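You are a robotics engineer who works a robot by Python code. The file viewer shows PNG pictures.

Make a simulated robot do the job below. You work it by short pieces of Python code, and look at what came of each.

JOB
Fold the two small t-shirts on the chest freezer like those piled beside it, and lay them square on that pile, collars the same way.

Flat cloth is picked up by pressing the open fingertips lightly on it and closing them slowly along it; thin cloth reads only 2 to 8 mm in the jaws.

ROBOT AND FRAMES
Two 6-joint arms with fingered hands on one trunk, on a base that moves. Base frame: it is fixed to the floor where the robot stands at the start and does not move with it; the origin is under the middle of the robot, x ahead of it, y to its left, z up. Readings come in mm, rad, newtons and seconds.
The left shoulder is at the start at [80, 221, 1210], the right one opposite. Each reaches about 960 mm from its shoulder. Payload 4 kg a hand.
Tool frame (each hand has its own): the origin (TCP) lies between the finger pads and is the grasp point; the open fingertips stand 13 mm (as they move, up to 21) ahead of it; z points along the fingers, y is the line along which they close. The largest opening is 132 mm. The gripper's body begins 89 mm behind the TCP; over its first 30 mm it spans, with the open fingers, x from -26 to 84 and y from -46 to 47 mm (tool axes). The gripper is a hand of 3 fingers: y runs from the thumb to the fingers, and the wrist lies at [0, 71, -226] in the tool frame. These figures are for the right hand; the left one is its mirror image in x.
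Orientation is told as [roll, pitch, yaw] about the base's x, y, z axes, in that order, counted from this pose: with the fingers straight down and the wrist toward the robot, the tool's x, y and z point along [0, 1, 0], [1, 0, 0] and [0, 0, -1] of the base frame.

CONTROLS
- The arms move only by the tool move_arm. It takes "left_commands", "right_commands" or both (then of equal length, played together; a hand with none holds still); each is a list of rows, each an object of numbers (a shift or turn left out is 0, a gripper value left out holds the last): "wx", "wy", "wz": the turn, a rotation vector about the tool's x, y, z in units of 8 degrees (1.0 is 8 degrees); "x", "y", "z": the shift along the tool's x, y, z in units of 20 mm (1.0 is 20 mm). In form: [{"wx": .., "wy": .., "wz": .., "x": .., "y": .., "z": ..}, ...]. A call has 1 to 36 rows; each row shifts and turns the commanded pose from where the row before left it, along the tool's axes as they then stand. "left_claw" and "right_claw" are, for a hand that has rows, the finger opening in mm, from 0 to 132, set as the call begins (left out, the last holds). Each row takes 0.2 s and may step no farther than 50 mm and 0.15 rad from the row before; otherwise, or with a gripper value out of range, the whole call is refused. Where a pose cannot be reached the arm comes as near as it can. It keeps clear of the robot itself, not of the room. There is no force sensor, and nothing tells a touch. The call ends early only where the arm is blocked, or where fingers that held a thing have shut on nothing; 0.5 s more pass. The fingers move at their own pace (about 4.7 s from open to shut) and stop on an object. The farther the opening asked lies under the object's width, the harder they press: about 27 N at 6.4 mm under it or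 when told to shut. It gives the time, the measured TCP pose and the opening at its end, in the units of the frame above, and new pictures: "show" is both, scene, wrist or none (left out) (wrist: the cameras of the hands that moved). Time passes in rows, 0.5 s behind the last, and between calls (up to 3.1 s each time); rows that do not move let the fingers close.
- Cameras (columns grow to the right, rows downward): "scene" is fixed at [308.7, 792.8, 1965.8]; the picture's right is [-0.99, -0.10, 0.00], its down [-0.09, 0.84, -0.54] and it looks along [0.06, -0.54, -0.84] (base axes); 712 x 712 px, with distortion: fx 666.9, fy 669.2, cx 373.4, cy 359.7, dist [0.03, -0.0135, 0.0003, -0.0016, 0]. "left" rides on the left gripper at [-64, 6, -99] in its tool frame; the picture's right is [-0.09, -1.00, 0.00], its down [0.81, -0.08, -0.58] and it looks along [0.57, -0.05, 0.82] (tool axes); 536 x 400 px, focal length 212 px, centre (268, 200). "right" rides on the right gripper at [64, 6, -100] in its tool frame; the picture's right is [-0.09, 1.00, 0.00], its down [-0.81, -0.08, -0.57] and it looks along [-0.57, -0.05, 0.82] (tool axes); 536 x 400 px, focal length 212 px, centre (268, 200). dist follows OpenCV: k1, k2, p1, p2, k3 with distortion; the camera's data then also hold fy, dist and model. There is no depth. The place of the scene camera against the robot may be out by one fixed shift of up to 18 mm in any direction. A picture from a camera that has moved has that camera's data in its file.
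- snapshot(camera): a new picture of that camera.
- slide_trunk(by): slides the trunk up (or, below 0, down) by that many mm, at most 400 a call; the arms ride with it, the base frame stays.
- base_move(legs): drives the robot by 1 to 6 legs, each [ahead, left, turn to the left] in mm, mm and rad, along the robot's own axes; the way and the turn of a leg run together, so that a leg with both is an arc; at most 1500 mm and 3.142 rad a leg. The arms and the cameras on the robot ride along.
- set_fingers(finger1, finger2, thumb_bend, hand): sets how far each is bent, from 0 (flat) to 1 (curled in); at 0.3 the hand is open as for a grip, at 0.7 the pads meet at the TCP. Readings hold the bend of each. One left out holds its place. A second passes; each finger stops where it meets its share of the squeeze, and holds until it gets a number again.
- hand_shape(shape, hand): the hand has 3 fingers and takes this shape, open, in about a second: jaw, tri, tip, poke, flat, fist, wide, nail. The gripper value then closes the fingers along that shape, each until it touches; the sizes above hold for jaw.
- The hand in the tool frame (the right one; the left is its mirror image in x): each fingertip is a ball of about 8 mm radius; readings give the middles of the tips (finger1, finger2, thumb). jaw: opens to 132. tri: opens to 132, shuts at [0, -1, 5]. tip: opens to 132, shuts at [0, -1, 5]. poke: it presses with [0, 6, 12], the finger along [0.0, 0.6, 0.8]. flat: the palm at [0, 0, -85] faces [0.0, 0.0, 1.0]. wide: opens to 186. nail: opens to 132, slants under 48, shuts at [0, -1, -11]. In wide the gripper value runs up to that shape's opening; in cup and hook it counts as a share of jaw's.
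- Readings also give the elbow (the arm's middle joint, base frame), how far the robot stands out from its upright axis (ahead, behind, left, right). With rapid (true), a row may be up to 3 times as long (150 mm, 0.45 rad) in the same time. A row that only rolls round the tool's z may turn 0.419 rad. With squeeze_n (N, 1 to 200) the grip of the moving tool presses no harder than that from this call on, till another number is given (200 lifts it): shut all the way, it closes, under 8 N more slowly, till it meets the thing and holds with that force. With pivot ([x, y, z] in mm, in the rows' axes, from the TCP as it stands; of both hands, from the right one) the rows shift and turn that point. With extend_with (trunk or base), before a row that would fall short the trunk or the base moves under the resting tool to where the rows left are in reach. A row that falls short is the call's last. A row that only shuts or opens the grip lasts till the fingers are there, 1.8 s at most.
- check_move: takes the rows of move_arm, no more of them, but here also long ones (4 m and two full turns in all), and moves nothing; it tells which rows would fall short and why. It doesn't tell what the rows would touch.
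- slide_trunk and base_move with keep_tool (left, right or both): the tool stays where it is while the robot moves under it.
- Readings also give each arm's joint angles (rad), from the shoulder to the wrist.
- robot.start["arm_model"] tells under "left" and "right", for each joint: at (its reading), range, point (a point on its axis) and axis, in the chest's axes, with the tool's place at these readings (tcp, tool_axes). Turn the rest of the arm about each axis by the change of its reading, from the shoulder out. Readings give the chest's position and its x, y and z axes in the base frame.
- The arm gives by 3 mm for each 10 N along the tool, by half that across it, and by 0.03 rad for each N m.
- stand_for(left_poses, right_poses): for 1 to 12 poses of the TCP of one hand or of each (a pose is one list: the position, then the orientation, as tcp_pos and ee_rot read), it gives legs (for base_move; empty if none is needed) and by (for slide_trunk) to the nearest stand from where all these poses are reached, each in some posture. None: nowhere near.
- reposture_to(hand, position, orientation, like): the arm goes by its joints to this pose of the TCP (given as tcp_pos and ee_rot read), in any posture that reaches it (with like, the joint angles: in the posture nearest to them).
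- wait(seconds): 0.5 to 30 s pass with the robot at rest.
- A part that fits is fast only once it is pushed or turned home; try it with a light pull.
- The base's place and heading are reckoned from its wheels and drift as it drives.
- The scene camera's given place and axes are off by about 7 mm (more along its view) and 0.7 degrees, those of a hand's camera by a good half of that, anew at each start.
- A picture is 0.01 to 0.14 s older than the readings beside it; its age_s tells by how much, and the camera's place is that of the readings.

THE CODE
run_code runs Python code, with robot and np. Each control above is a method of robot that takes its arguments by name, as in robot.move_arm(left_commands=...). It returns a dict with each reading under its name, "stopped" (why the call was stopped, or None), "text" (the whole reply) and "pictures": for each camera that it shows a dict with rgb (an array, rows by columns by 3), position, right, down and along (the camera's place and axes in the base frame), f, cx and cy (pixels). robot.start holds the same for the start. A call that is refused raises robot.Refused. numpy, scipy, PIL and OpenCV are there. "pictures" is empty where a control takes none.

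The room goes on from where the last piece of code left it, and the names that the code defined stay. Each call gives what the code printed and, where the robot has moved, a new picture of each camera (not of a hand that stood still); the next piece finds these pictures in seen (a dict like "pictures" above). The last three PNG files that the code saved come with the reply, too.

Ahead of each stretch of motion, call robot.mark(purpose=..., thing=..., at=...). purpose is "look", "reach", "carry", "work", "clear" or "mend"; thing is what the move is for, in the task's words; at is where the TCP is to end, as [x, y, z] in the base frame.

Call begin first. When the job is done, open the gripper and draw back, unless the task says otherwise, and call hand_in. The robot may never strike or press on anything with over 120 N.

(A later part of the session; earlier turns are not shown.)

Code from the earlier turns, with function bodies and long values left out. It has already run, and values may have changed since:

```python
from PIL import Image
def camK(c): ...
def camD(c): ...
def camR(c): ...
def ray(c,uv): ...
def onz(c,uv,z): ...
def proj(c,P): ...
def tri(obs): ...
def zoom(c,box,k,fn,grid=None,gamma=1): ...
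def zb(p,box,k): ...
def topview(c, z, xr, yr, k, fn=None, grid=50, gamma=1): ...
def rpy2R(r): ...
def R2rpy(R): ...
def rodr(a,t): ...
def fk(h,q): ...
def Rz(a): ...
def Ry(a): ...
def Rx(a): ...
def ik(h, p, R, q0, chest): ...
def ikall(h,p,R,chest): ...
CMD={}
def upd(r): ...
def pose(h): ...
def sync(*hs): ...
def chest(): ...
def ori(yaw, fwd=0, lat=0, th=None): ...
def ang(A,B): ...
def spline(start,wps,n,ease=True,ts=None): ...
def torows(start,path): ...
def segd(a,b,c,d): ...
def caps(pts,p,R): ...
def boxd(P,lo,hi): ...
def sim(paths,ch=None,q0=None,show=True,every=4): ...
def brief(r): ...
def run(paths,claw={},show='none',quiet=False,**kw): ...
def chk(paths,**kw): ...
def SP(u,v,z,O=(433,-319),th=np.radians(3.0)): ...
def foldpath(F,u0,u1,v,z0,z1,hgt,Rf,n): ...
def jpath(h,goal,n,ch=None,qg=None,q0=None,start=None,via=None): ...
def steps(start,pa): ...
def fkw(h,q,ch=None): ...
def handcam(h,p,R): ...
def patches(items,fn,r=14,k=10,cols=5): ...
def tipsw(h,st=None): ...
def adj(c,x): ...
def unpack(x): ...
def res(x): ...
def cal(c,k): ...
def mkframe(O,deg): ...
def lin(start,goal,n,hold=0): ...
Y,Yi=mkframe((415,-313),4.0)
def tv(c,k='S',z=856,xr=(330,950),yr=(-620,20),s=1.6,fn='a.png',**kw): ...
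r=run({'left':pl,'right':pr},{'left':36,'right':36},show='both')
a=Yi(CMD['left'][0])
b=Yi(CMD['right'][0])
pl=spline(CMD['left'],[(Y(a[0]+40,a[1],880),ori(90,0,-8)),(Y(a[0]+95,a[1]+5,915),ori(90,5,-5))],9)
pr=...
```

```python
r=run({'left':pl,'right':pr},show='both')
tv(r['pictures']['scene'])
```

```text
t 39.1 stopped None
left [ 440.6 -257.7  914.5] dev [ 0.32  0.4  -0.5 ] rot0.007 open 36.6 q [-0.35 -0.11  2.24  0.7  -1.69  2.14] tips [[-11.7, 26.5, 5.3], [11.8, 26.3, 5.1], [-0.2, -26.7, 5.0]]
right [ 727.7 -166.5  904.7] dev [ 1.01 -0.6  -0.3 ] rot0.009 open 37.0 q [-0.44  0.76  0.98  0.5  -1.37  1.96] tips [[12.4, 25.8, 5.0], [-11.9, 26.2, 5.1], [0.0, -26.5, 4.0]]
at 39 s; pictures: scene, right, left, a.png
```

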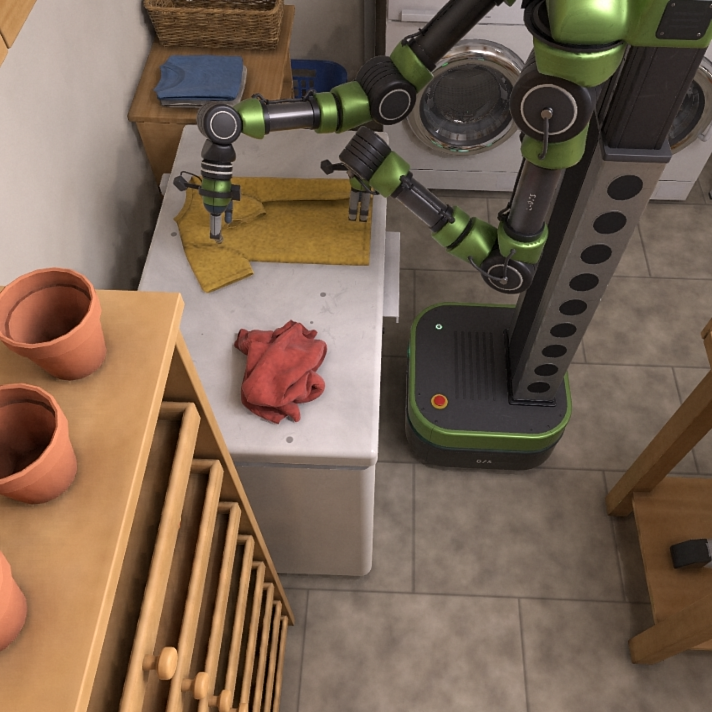

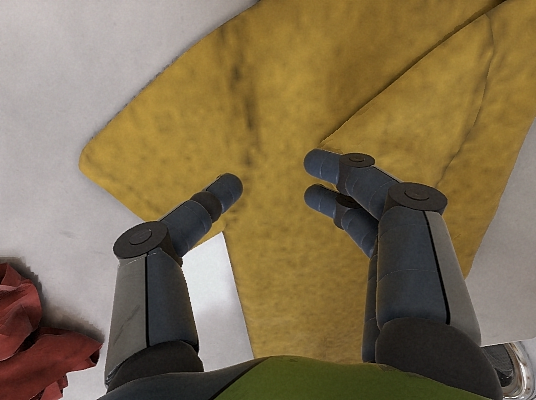

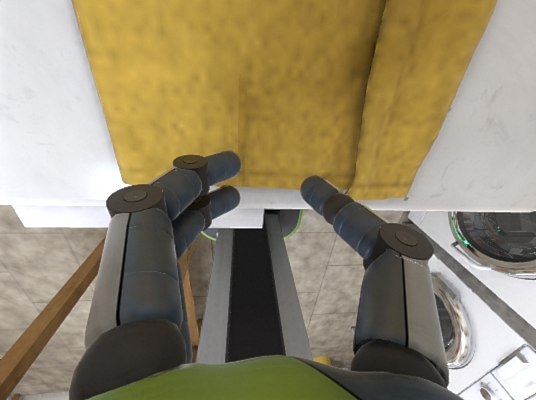

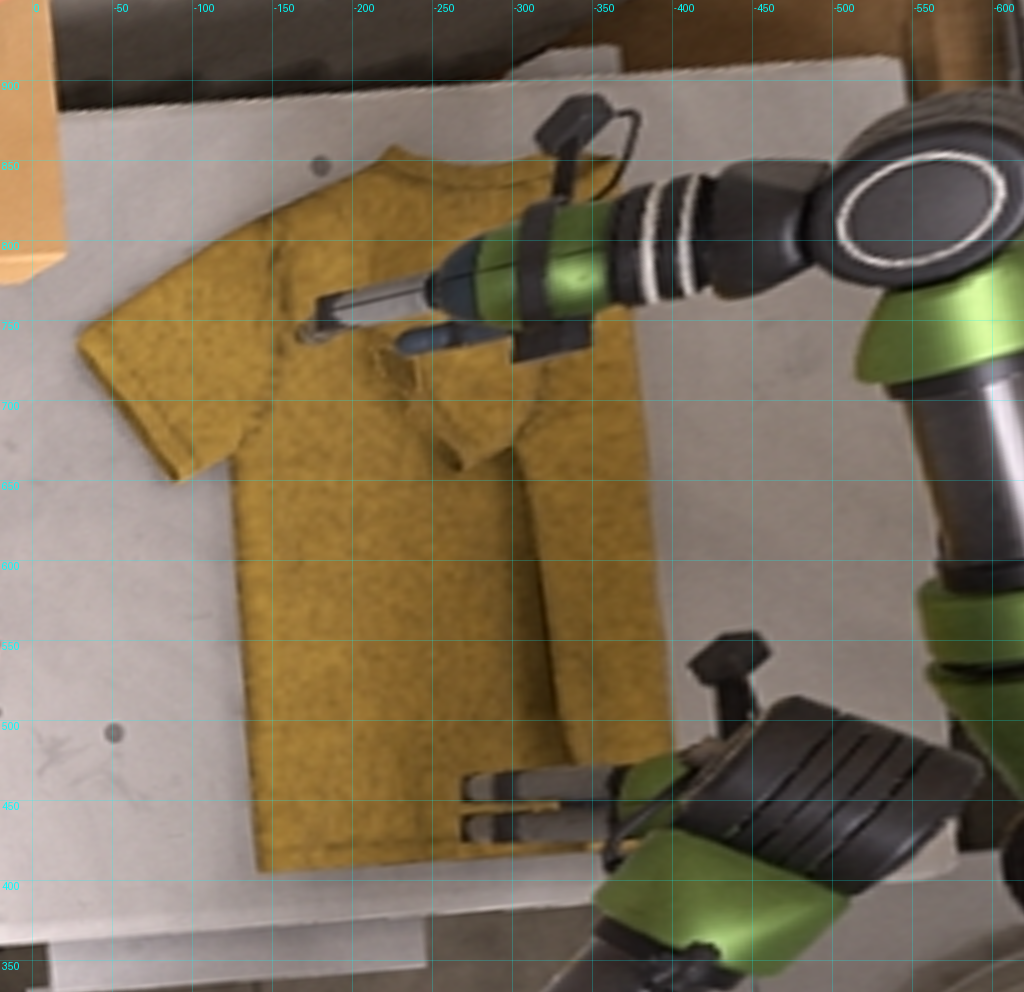

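```python
sync()
cl=cal(r['pictures']['left'],'L');cr=cal(r['pictures']['right'],'R')
print('hemL',Yi(onz(cl,(124,186),852)),'fold hem',Yi(onz(cl,(408,195),855)),'fold',Yi(onz(cl,(496,2),855)),'cuff',Yi(onz(cr,(78,160),853)),'fold sh',Yi(onz(cr,(535,120),855)))
gl=(Y(220,322,874),ori(90));gr=(Y(142,24,874),ori(-90))
pl=spline(CMD['left'],[((470,-110,935),ori(90,12,0)),((600,-40,945),ori(90,10,0)),(gl[0]+[-8,0,30],ori(90,2)),gl],22,ts=[.3,.55,.85,1])
pr=spline(CMD['right'],[((690,-260,930),ori(-90,8,0)),((560,-290,940),ori(-90,8,0)),(gr[0]+[8,-15,30],ori(-90,2)),gr],22,ts=[.3,.55,.85,1])
sim({'left':pl,'right':pr},every=3);print(steps(CMD['left'],pl),steps(CMD['right'],pr))
```

```text
hemL [169.05  -3.72] fold hem [-94.07  -4.54] fold [-92.02 139.28] cuff [261.39 340.57] fold sh [-91.06 328.82]
 0 | l [ 441 -243  917] q[-0.3  -0.12  2.25  0.72 -1.72  2.11] e0 dq0.05 freezer128 | r [ 727 -177  907] q[-0.43  0.75  1.    0.51 -1.39  1.94] e0 dq0.02 freezer118  self60 
 3 | l [ 447 -184  925] q[-0.14 -0.14  2.3   0.75 -1.82  1.99] e0 dq0.06 freezer135 | r [ 719 -216  918] q[-0.37  0.66  1.19  0.56 -1.49  1.94] e0 dq0.07 freezer129  self117 
 6 | l [ 466 -120  934] q[ 0.05 -0.11  2.3   0.77 -1.92  1.84] e0 dq0.06 freezer143 | r [ 695 -255  929] q[-0.3   0.54  1.41  0.62 -1.59  1.95] e0 dq0.07 freezer139  self176 
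 9 | l [537 -59 942] q[ 0.19  0.12  2.08  0.81 -2.01  1.76] e0 dq0.11 freezer147 | r [ 623 -283  937] q[-0.3   0.35  1.74  0.63 -1.7   2.03] e0 dq0.14 freezer124  self145 
12 | l [631 -44 942] q[ 0.17  0.37  1.73  0.78 -1.96  1.72] e0 dq0.12 freezer121 | r [ 527 -279  937] q[-0.39  0.16  2.02  0.61 -1.74  2.16] e0 dq0.05 freezer144  self159 
15 | l [698 -66 917] q[ 0.09  0.55  1.36  0.73 -1.84  1.69] e0 dq0.12 freezer129 | r [ 453 -206  916] q[-0.63  0.1   2.03  0.52 -1.63  2.34] e0 dq0.07 freezer128  self75 
18 | l [717 -71 893] q[ 0.08  0.63  1.17  0.72 -1.77  1.65] e0 dq0.04 freezer105 | r [ 432 -177  894] q[-0.71  0.1   1.95  0.5  -1.55  2.39] e0 dq0.02 freezer105  self46 
21 | l [721 -71 874] q[ 0.08  0.65  1.07  0.71 -1.73  1.61] e0 dq0.02 freezer86 | r [ 429 -170  874] q[-0.72  0.1   1.9   0.51 -1.51  2.38] e0 dq0.02 freezer86  self51 
(np.float64(40.25546889180689), 0.026799741206609596) (np.float64(37.53109869197467), 0.020099805904957184)
at 39 s; pictures: none, as the robot has not moved
```

```python
gl=(Y(221,323,873.5),ori(90));gr=(Y(143,21,873.5),ori(-90))
pl=spline(CMD['left'],[((475,-115,930),ori(90,17,0)),((605,-45,935),ori(90,14,0)),(gl[0]+[-8,0,30],ori(90,2)),gl],22,ts=[.3,.55,.85,1])
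pr=spline(CMD['right'],[((690,-260,930),ori(-90,8,0)),((560,-290,940),ori(-90,8,0)),(gr[0]+[8,-15,30],ori(-90,2)),gr],22,ts=[.3,.55,.85,1])
robot.mark(purpose='reach',thing='yellow t-shirt, left side',at=gl[0].tolist())
r=run({'left':pl,'right':pr},{'left':50,'right':50},show='both')
tv(r['pictures']['scene'])
tv(r['pictures']['scene'],z=878,xr=(700,1100),yr=(-950,-550),s=2.5,fn='b.png')
```

```text
t 44.6 stopped None
left [721.5 -69.  875.1] dev [-0.3   1.01  1.6 ] rot0.005 open 50.0 q [ 0.08  0.64  1.09  0.71 -1.74  1.62] tips [[-11.3, 33.0, 5.1], [12.0, 33.3, 5.4], [0.4, -34.2, 4.2]]
right [ 425.9 -169.8  872. ] dev [-0.07 -0.92 -1.5 ] rot0.005 open 50.3 q [-0.72  0.09  1.92  0.5  -1.5   2.38] tips [[11.4, 32.8, 5.2], [-12.0, 33.4, 4.9], [0.1, -34.4, 4.4]]
at 45 s; pictures: scene, right, left, a.png, b.png
```

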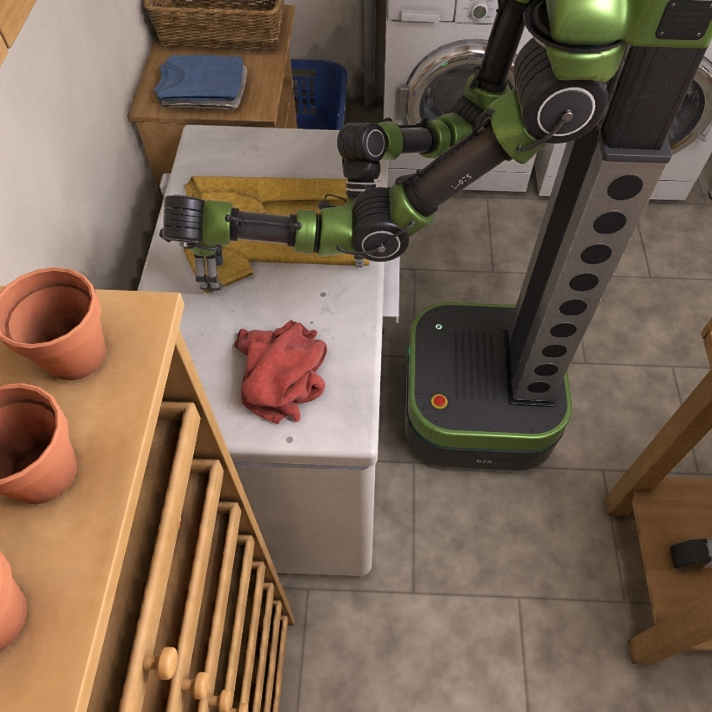

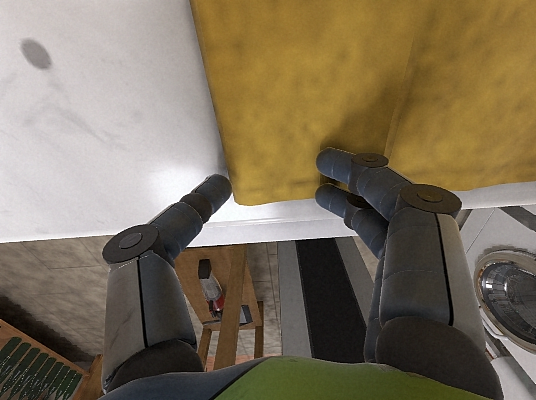

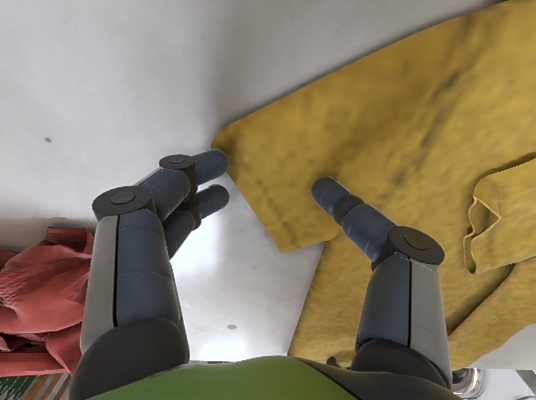

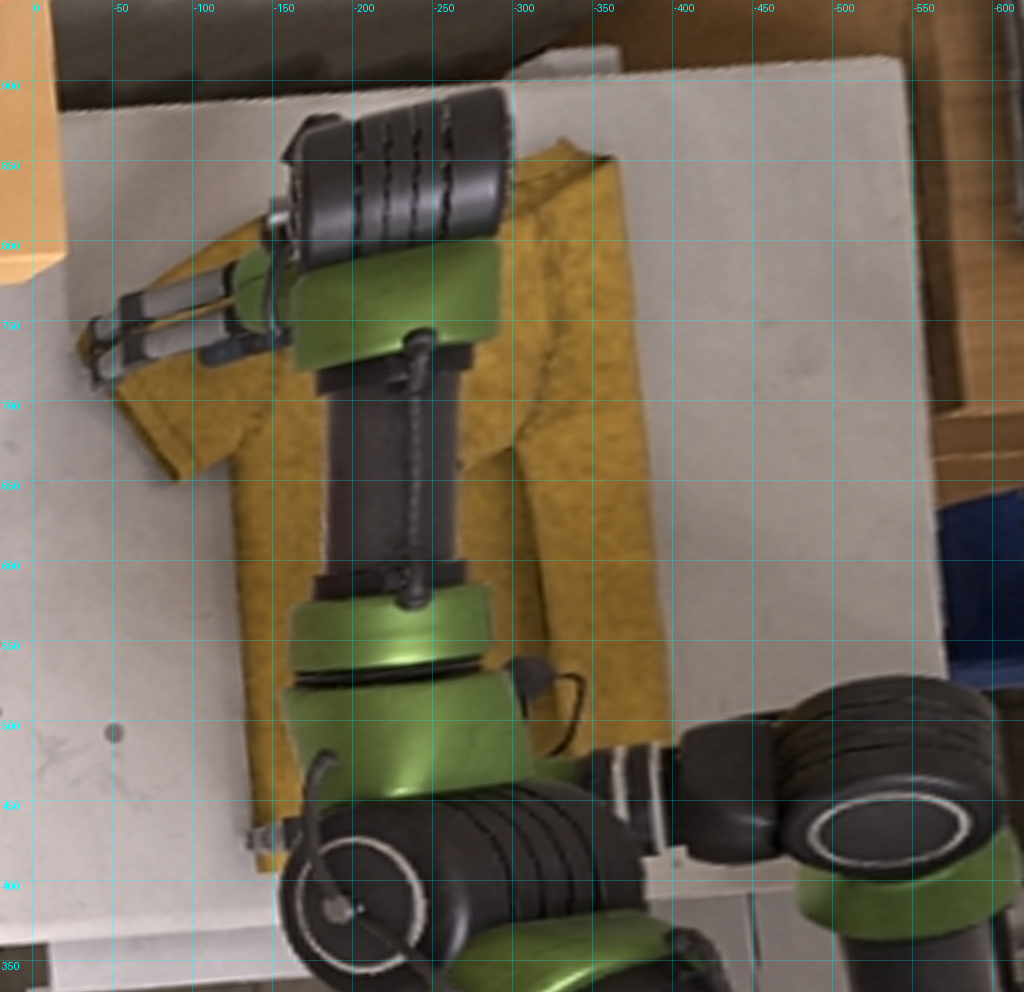

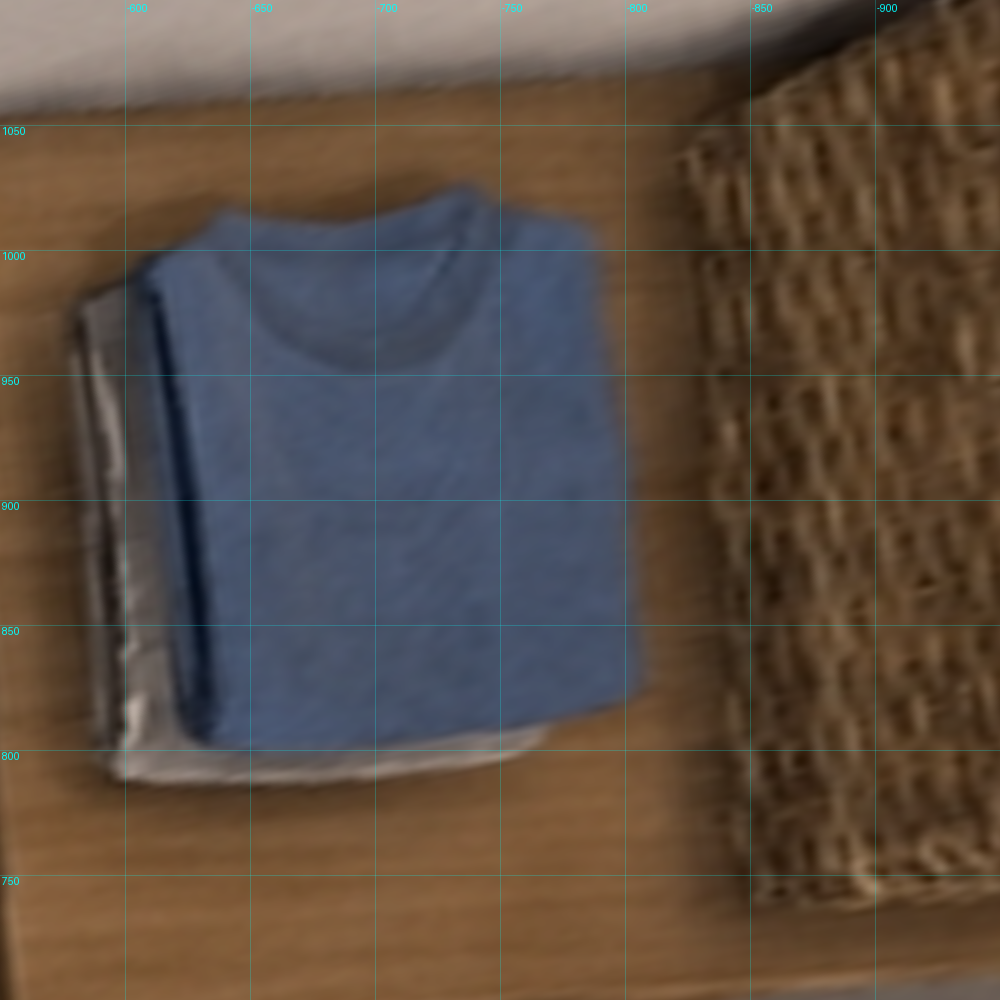

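```python
def pinch(h,d,zc,n=10,travel=19.5):
    # from the hover pose: down to zc, drifting along d so that the inner fingertip stays put while the jaws shut
    p,R=CMD[h];dz=pose(h)[0][2]-p[2];out=[]
    for i in range(n):
        q=p+np.array(d)*min(travel,2.8*(i+1));q[2]=zc-dz;out.append((q,R))
    return out
eu=Y(1,0,0)-Y(0,0,0)
pl=pinch('left',-eu,864.3);pr=pinch('right',-eu,864.0)
robot.mark(purpose='work',thing='yellow t-shirt, pinch the left side',at=pl[-1][0].tolist())
r=run({'left':pl,'right':pr},{'left':0,'right':0},show='both')
tv(r['pictures']['scene'])
```

```text
t 47.2 stopped None
left [722.9 -89.5 866.6] dev [-0.26 -0.04  3.9 ] rot0.006 open 0.0 q [ 0.04  0.64  1.07  0.7  -1.7   1.63] tips [[-12.1, 4.9, 6.4], [11.9, 5.1, 5.4], [-0.3, -10.4, 5.7]]
right [ 427.3 -189.5  866.9] dev [-0.03 -1.16  1.4 ] rot0.005 open 0.0 q [-0.68  0.05  1.94  0.52 -1.51  2.35] tips [[12.5, 9.4, 5.1], [-12.1, 8.1, 6.3], [0.3, -8.7, 5.5]]
at 47 s; pictures: scene, right, left, a.png
```

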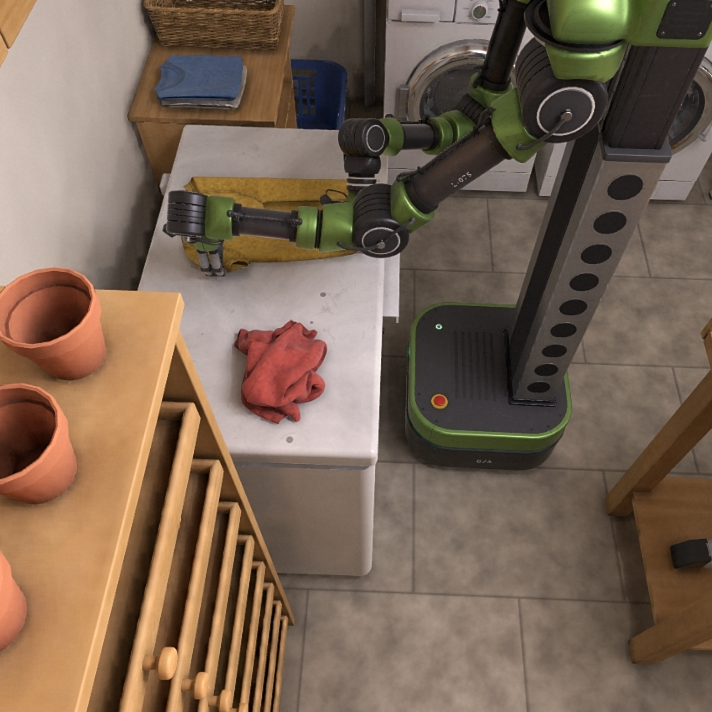

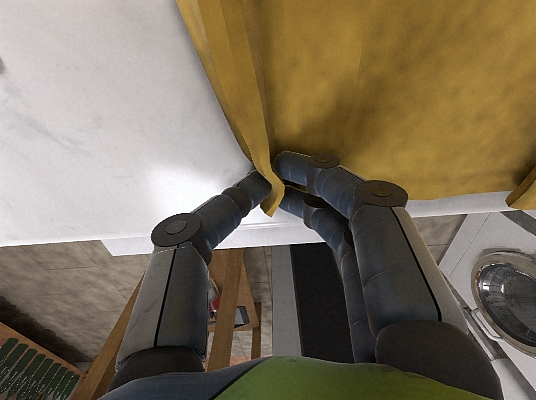

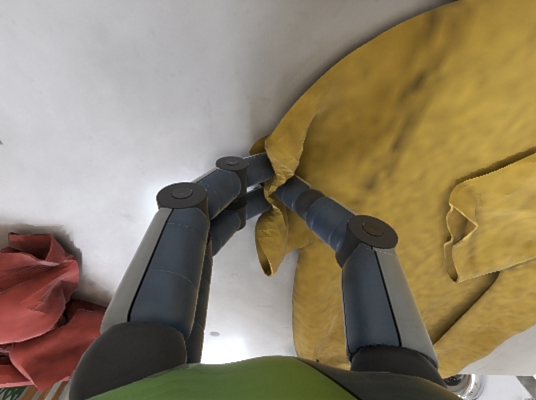

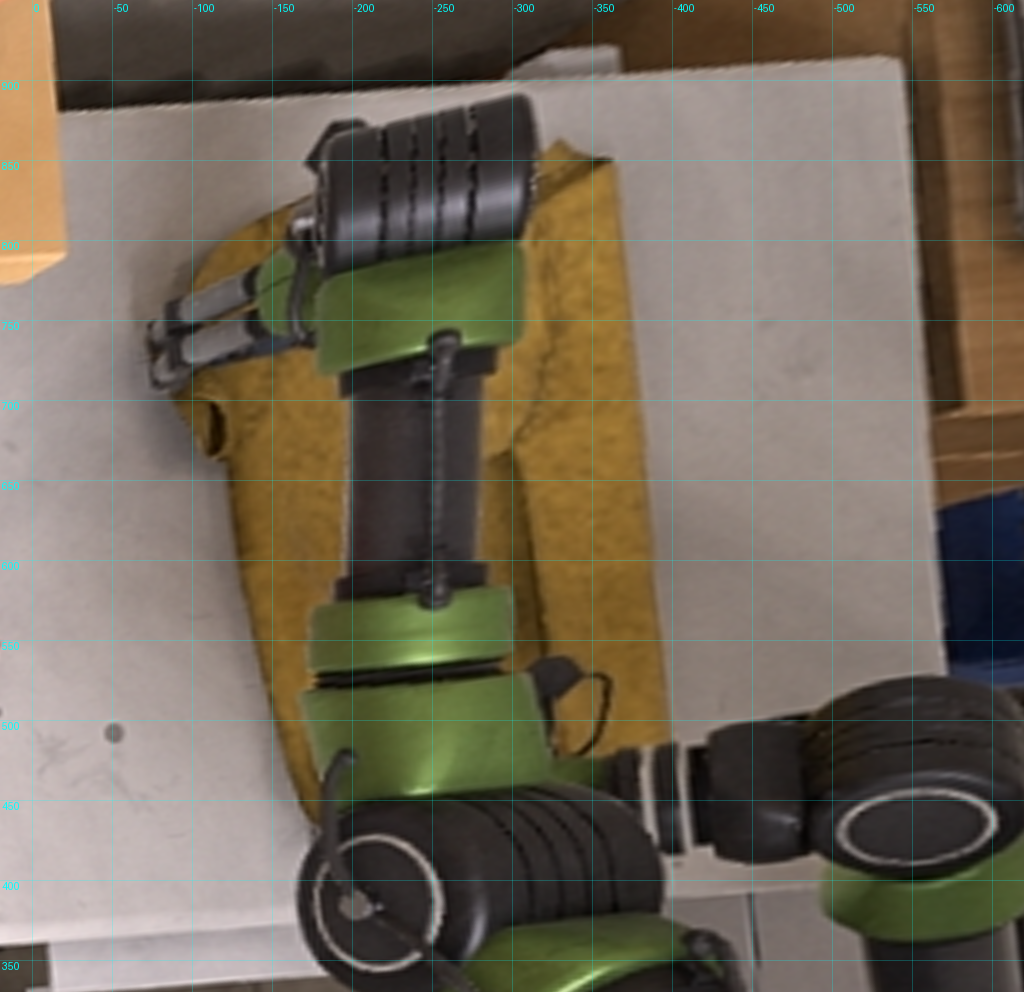

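```python
def dev(h): return pose(h)[0]-CMD[h][0]
a=Yi(CMD['left'][0]);b=Yi(CMD['right'][0]);print(a,b)
N=16
pl=foldpath(Y,a[0],-32,a[1],865,882,98,lambda t:ori(90,12*t,30*t),N)
pr=foldpath(Y,b[0],36,b[1],867,879,32,lambda t:ori(-90,0,35*t),N)
sim({'left':pl,'right':pr},every=5)
robot.mark(purpose='work',thing='yellow t-shirt, fold the left side in',at=pl[-1][0].tolist())
r=run({'left':pl,'right':pr},show='both')
tv(r['pictures']['scene'])
```

```text
[201.5 323. ] [123.5  21. ]
 0 | l [724 -95 878] q[ 0.03  0.65  1.1   0.69 -1.71  1.65] e0 dq0.03 freezer90 | r [ 427 -190  872] q[-0.67  0.05  1.94  0.55 -1.51  2.34] e0 dq0.03 freezer84  self60 
 5 | l [ 728 -162  958] q[-0.14  0.67  1.31  0.52 -1.8   1.85] e0 dq0.05 freezer168 | r [ 429 -215  900] q[-0.52 -0.03  2.07  0.76 -1.5   2.25] e0 dq0.05 freezer109  self49 
10 | l [ 736 -270  952] q[-0.4   0.74  1.15  0.25 -1.66  1.95] e0 dq0.06 freezer155 | r [ 432 -256  900] q[-0.29 -0.15  2.09  1.07 -1.49  2.03] e0 dq0.06 freezer102  self60 
15 | l [ 739 -322  882] q[-0.53  0.83  0.77  0.08 -1.37  1.98] e0 dq0.08 freezer77 | r [ 433 -276  879] q[-0.14 -0.2   1.99  1.28 -1.5   1.82] e0 dq0.03 freezer71  self88 
t 51.7 stopped None
left [ 740.6 -321.6  884.5] dev [1.15 0.79 2.5 ] rot0.008 open 0.0 q [-0.53  0.82  0.81  0.08 -1.39  1.98] tips [[-11.7, 4.4, 5.0], [12.7, 2.8, 6.0], [0.2, -8.7, 4.8]]
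right [ 434.  -276.5  877.8] dev [ 0.56 -0.88 -1.2 ] rot0.004 open 0.0 q [-0.14 -0.2   2.    1.28 -1.5   1.82] tips [[11.4, 7.6, 4.7], [-11.9, 7.7, 4.8], [-0.4, -6.1, 4.2]]
at 52 s; pictures: scene, right, left, a.png
```

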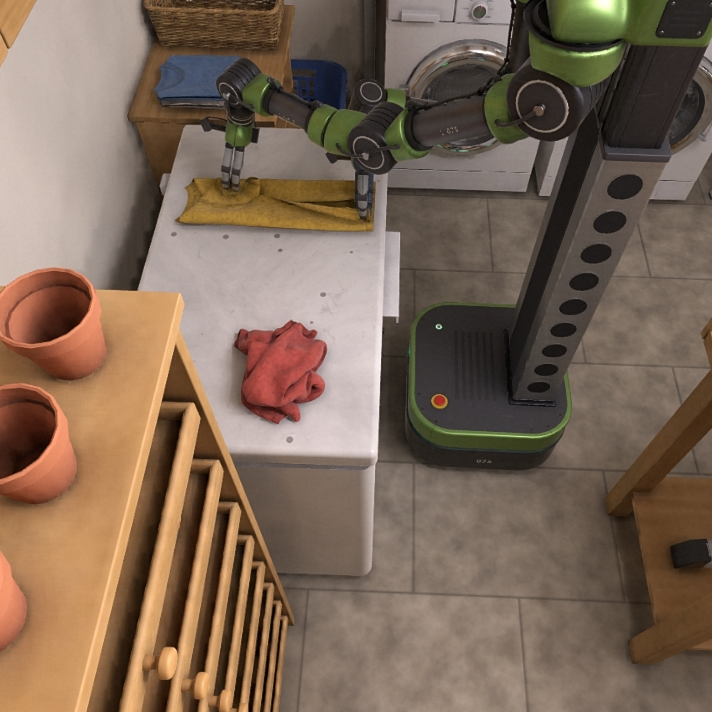

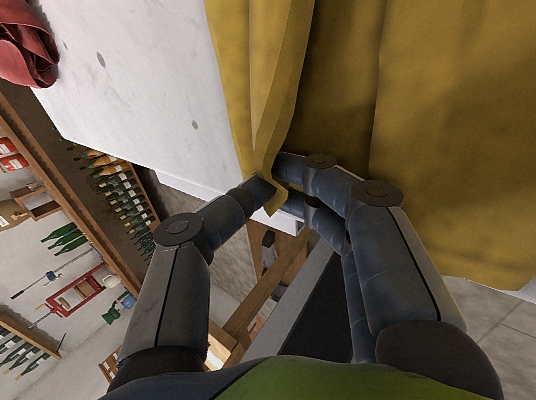

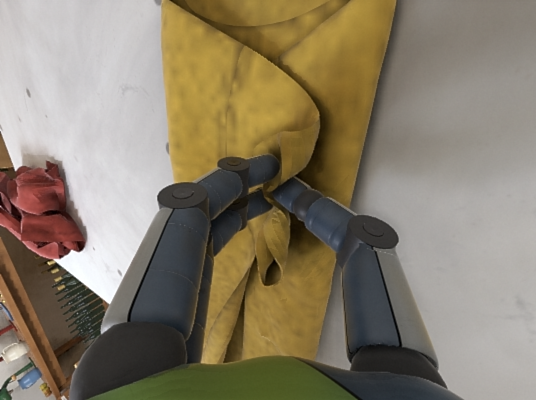

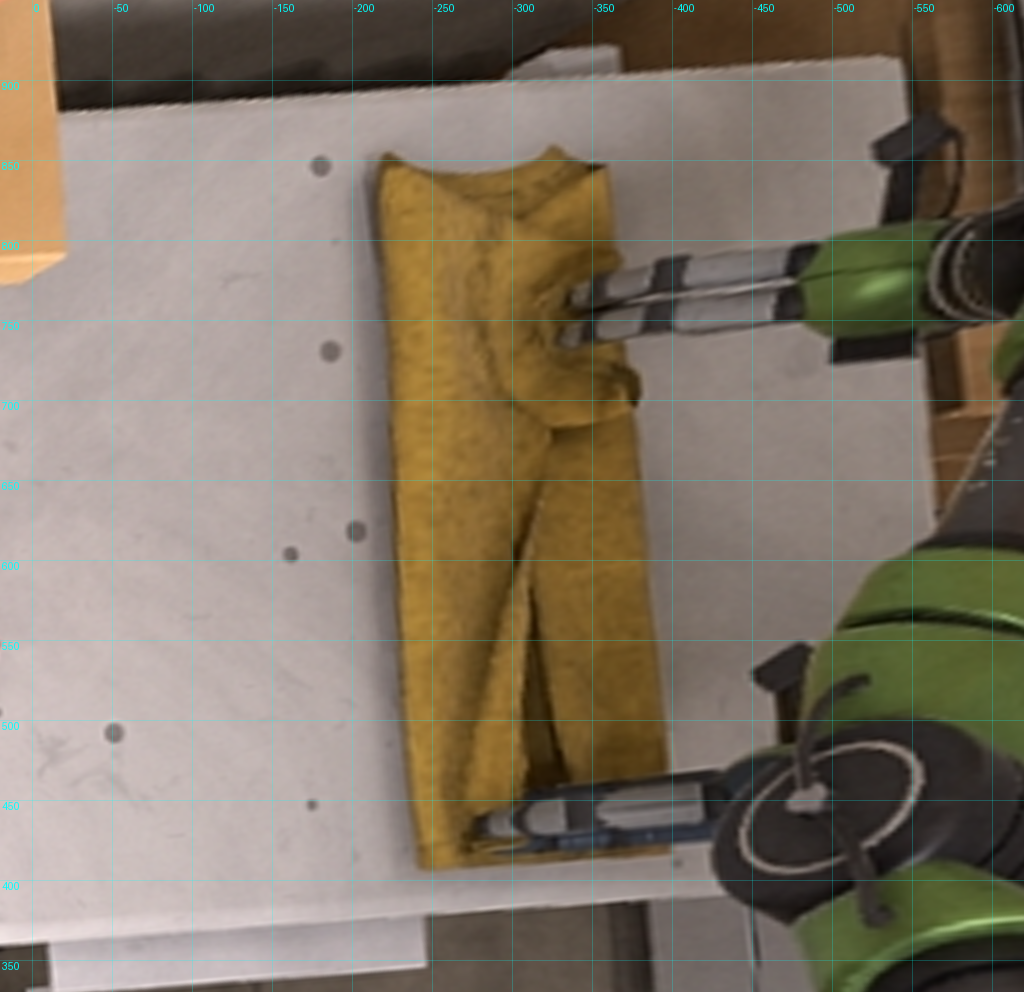

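```python
P=r['pictures']
ims=[topview(cal(P[k],c),856,(380,900),(-450,-150),1.8) for k,c in(('scene','S'),('left','L'),('right','R'))]
def hcat(ims,fn):
    o=Image.new('RGB',(sum(i.width+6 for i in ims),max(i.height for i in ims)));x=0
    for i in ims: o.paste(i,(x,0));x+=i.width+6
    o.save(fn)
hcat(ims,'a.png')
zoom(P['scene'],(165,160,385,245),6,'b.png',20)
```

```text
at 52 s; pictures: a.png, b.png
```

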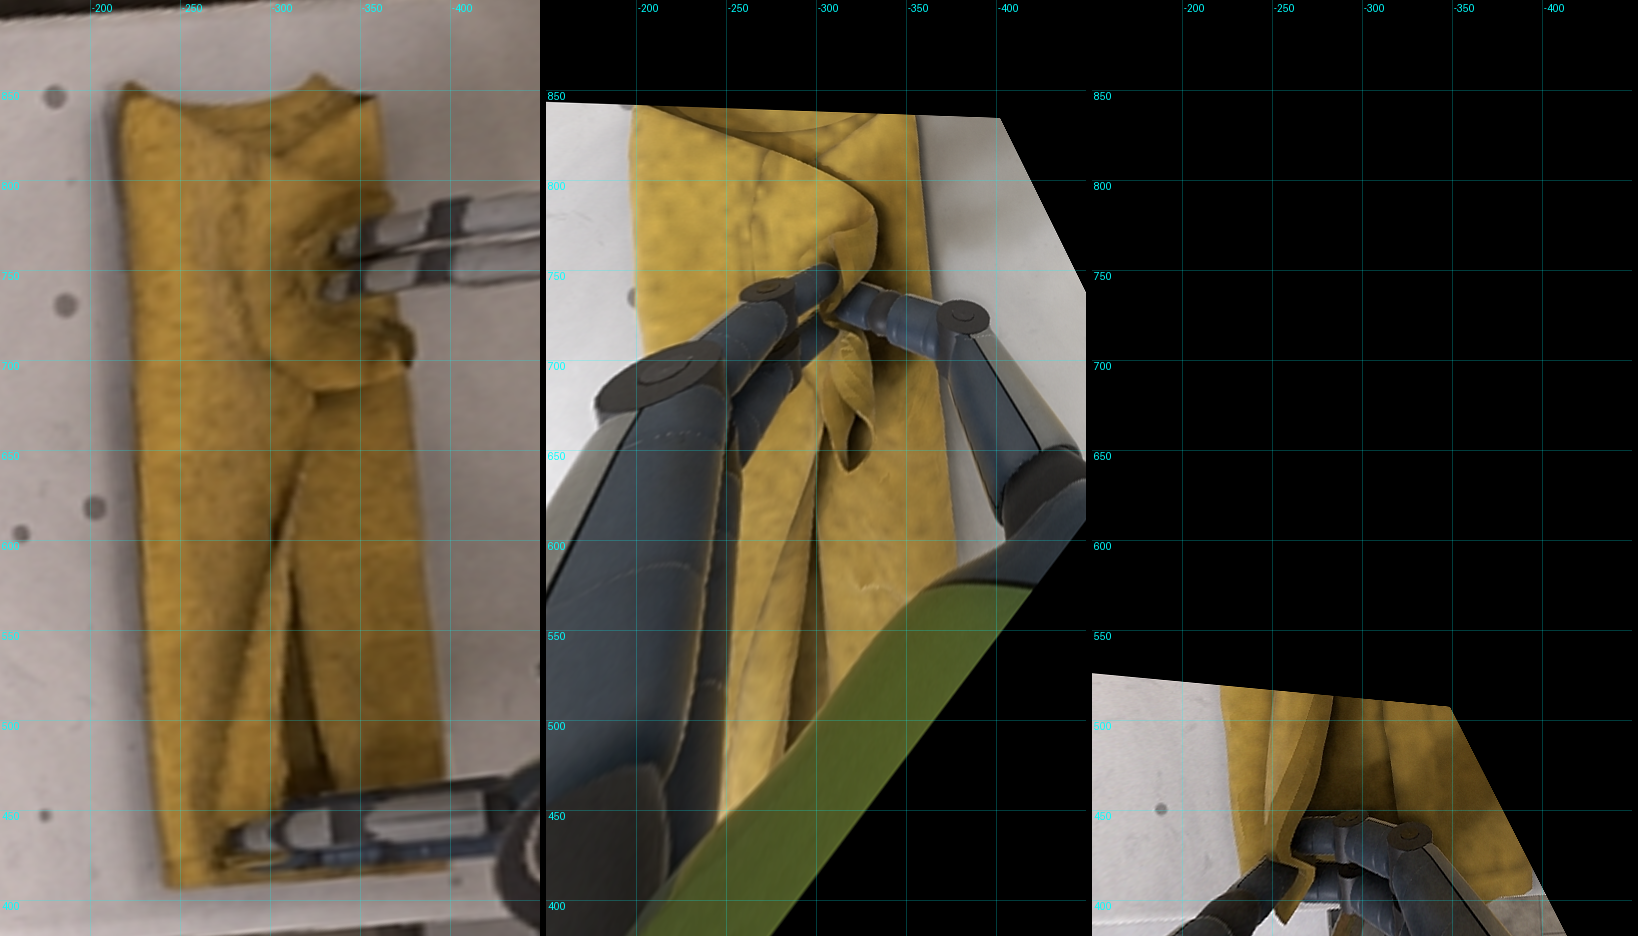

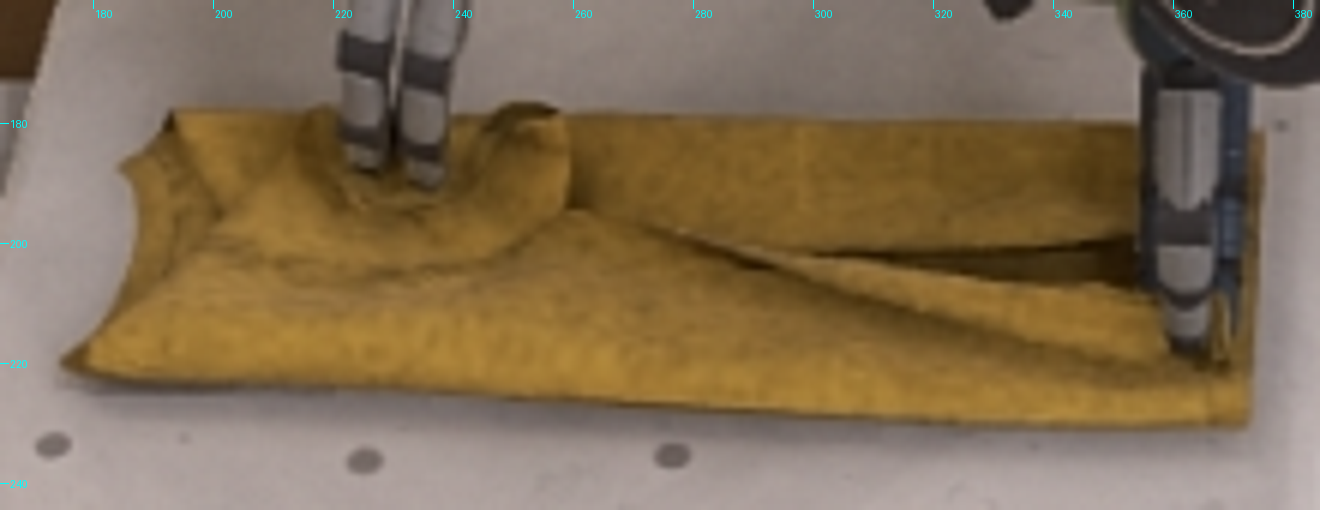

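```python
a=Yi(CMD['left'][0]);b=Yi(CMD['right'][0])
pl=spline(CMD['left'],[(Y(a[0]+30,a[1]-2,879),ori(90,10,28))],5);pr=spline(CMD['right'],[(Y(b[0]+27,b[1],878),ori(-90,0,33))],5)
robot.mark(purpose='work',thing='yellow t-shirt, set the width of the left fold',at=pl[-1][0].tolist())
r=run({'left':pl,'right':pr},show='both')
def tri3(P,z=856,xr=(380,900),yr=(-450,-150),s=1.8,fn='a.png'):
    hcat([topview(cal(P[k],c),z,xr,yr,s) for k,c in(('scene','S'),('left','L'),('right','R')) if k in P],fn)
tri3(r['pictures'])
```

```text
t 53.1 stopped None
left [ 736.1 -292.   881.3] dev [0.74 0.6  2.3 ] rot0.007 open 0.0 q [-0.48  0.76  0.91  0.12 -1.45  1.95] tips [[-11.7, 4.4, 5.0], [12.7, 2.8, 6.0], [0.2, -8.7, 4.8]]
right [ 431.9 -249.4  876.7] dev [ 0.35 -0.71 -1.3 ] rot0.005 open 0.0 q [-0.24 -0.19  2.    1.23 -1.42  1.87] tips [[11.4, 7.6, 4.7], [-11.9, 7.7, 4.8], [-0.4, -6.1, 4.2]]
at 53 s; pictures: scene, right, left, a.png
```

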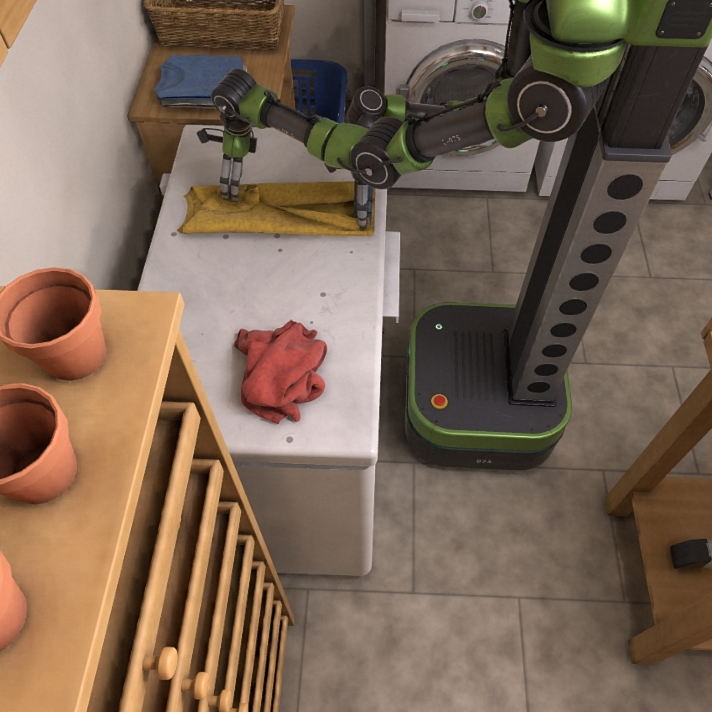

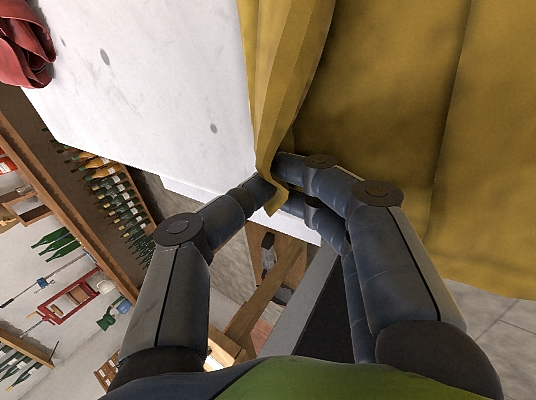

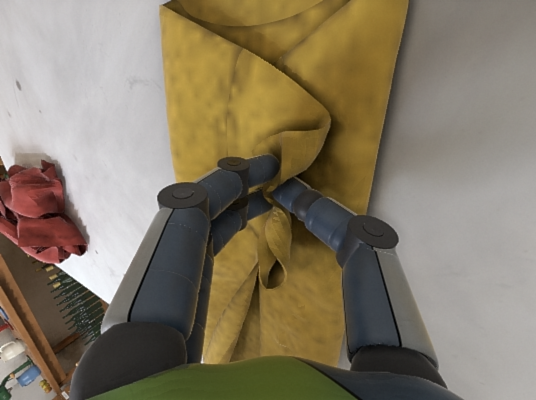

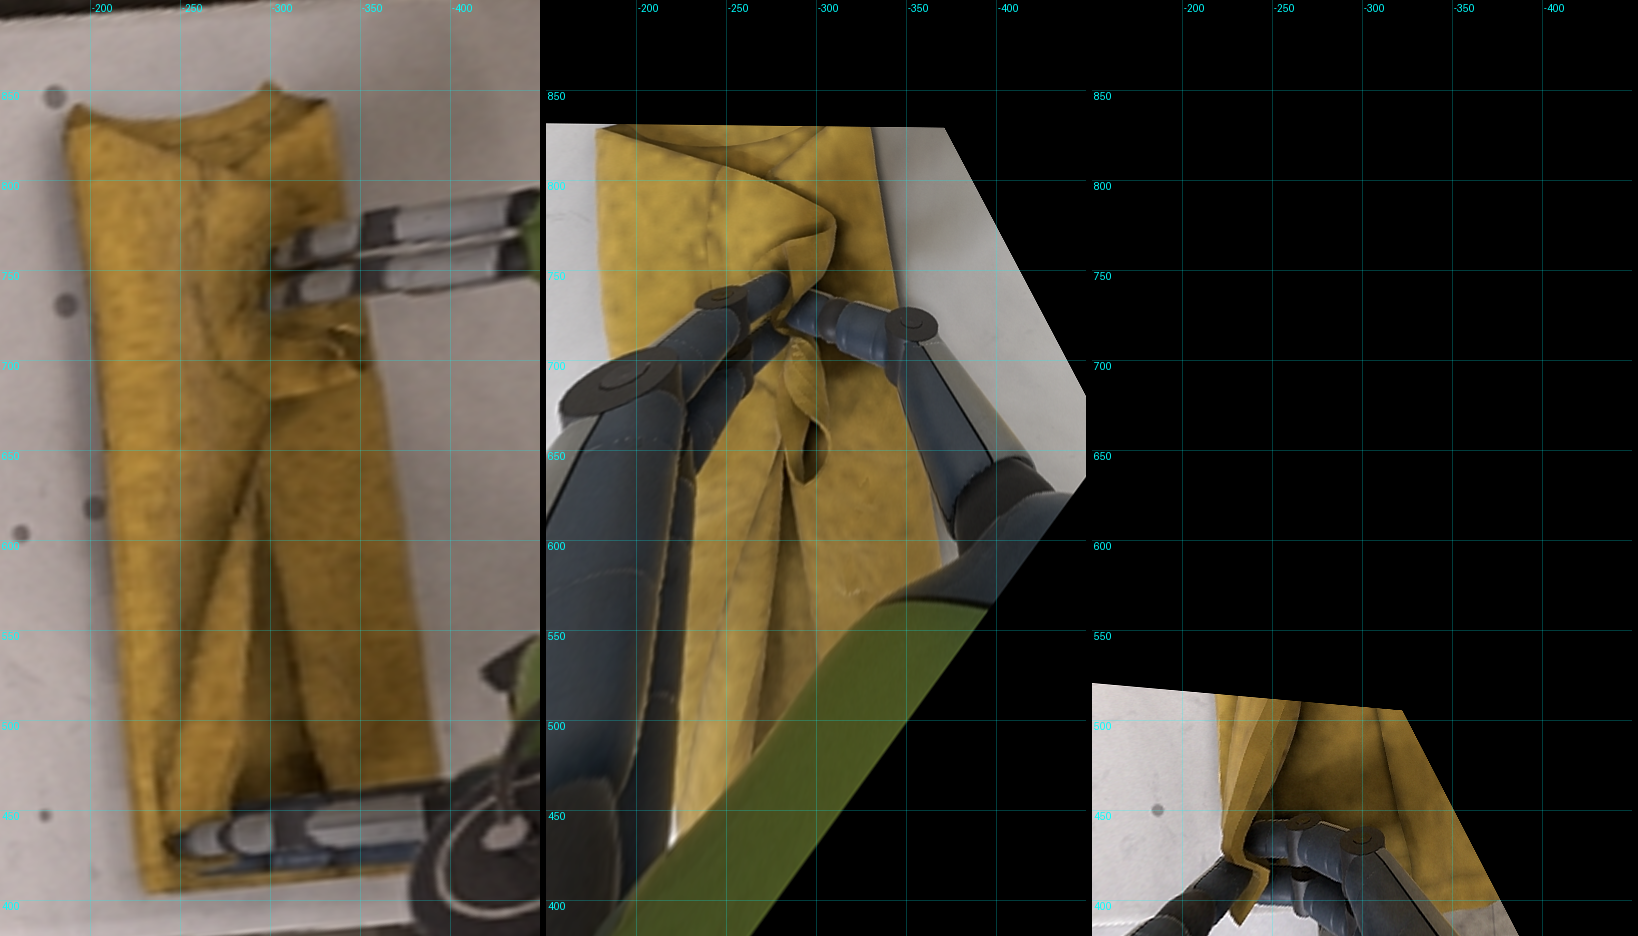

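```python
Y,Yi=mkframe((411,-308),8.1)
a=Yi(CMD['left'][0]);b=Yi(CMD['right'][0]);print(a,b)
pl=spline(CMD['left'],[(Y(-12,324,915),ori(90,10,22)),(Y(40,324,942),ori(90,8,14)),(Y(92,323,940),ori(90,6,8))],9)
pr=spline(CMD['right'],[(Y(b[0]+8,b[1],886),ori(-90,0,28))],9)
sim({'left':pl,'right':pr},every=8)
robot.mark(purpose='mend',thing='yellow t-shirt, widen the left fold',at=pl[-1][0].tolist())
r=run({'left':pl,'right':pr},show='both');tri3(r['pictures'],yr=(-430,-100))
```

```text
[-30.46 323.29] [55.82 28.71]
 0 | l [ 735 -289  890] q[-0.46  0.75  0.96  0.16 -1.48  1.94] e0 dq0.05 freezer89 | r [ 431 -248  879] q[-0.25 -0.18  1.99  1.21 -1.42  1.88] e0 dq0.02 freezer73  self73 
 8 | l [ 718 -171  940] q[-0.15  0.6   1.37  0.55 -1.76  1.84] e0 dq0.03 freezer150 | r [ 430 -241  886] q[-0.31 -0.16  2.03  1.11 -1.42  1.98] e0 dq0.01 freezer85  self104 
t 56.2 stopped None
left [ 717.6 -170.5  942.2] dev [-0.21  0.91  2.2 ] rot0.011 open 0.0 q [-0.15  0.6   1.39  0.54 -1.76  1.85] tips [[-12.4, 2.6, 4.9], [12.7, 2.8, 6.0], [0.2, -8.7, 4.8]]
right [ 430.1 -240.9  884.8] dev [-0.33 -0.13 -1.2 ] rot0.005 open 0.0 q [-0.31 -0.16  2.04  1.11 -1.42  1.97] tips [[11.4, 7.6, 4.7], [-11.9, 7.7, 4.8], [-0.4, -6.1, 4.2]]
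at 56 s; pictures: scene, right, left, a.png
```

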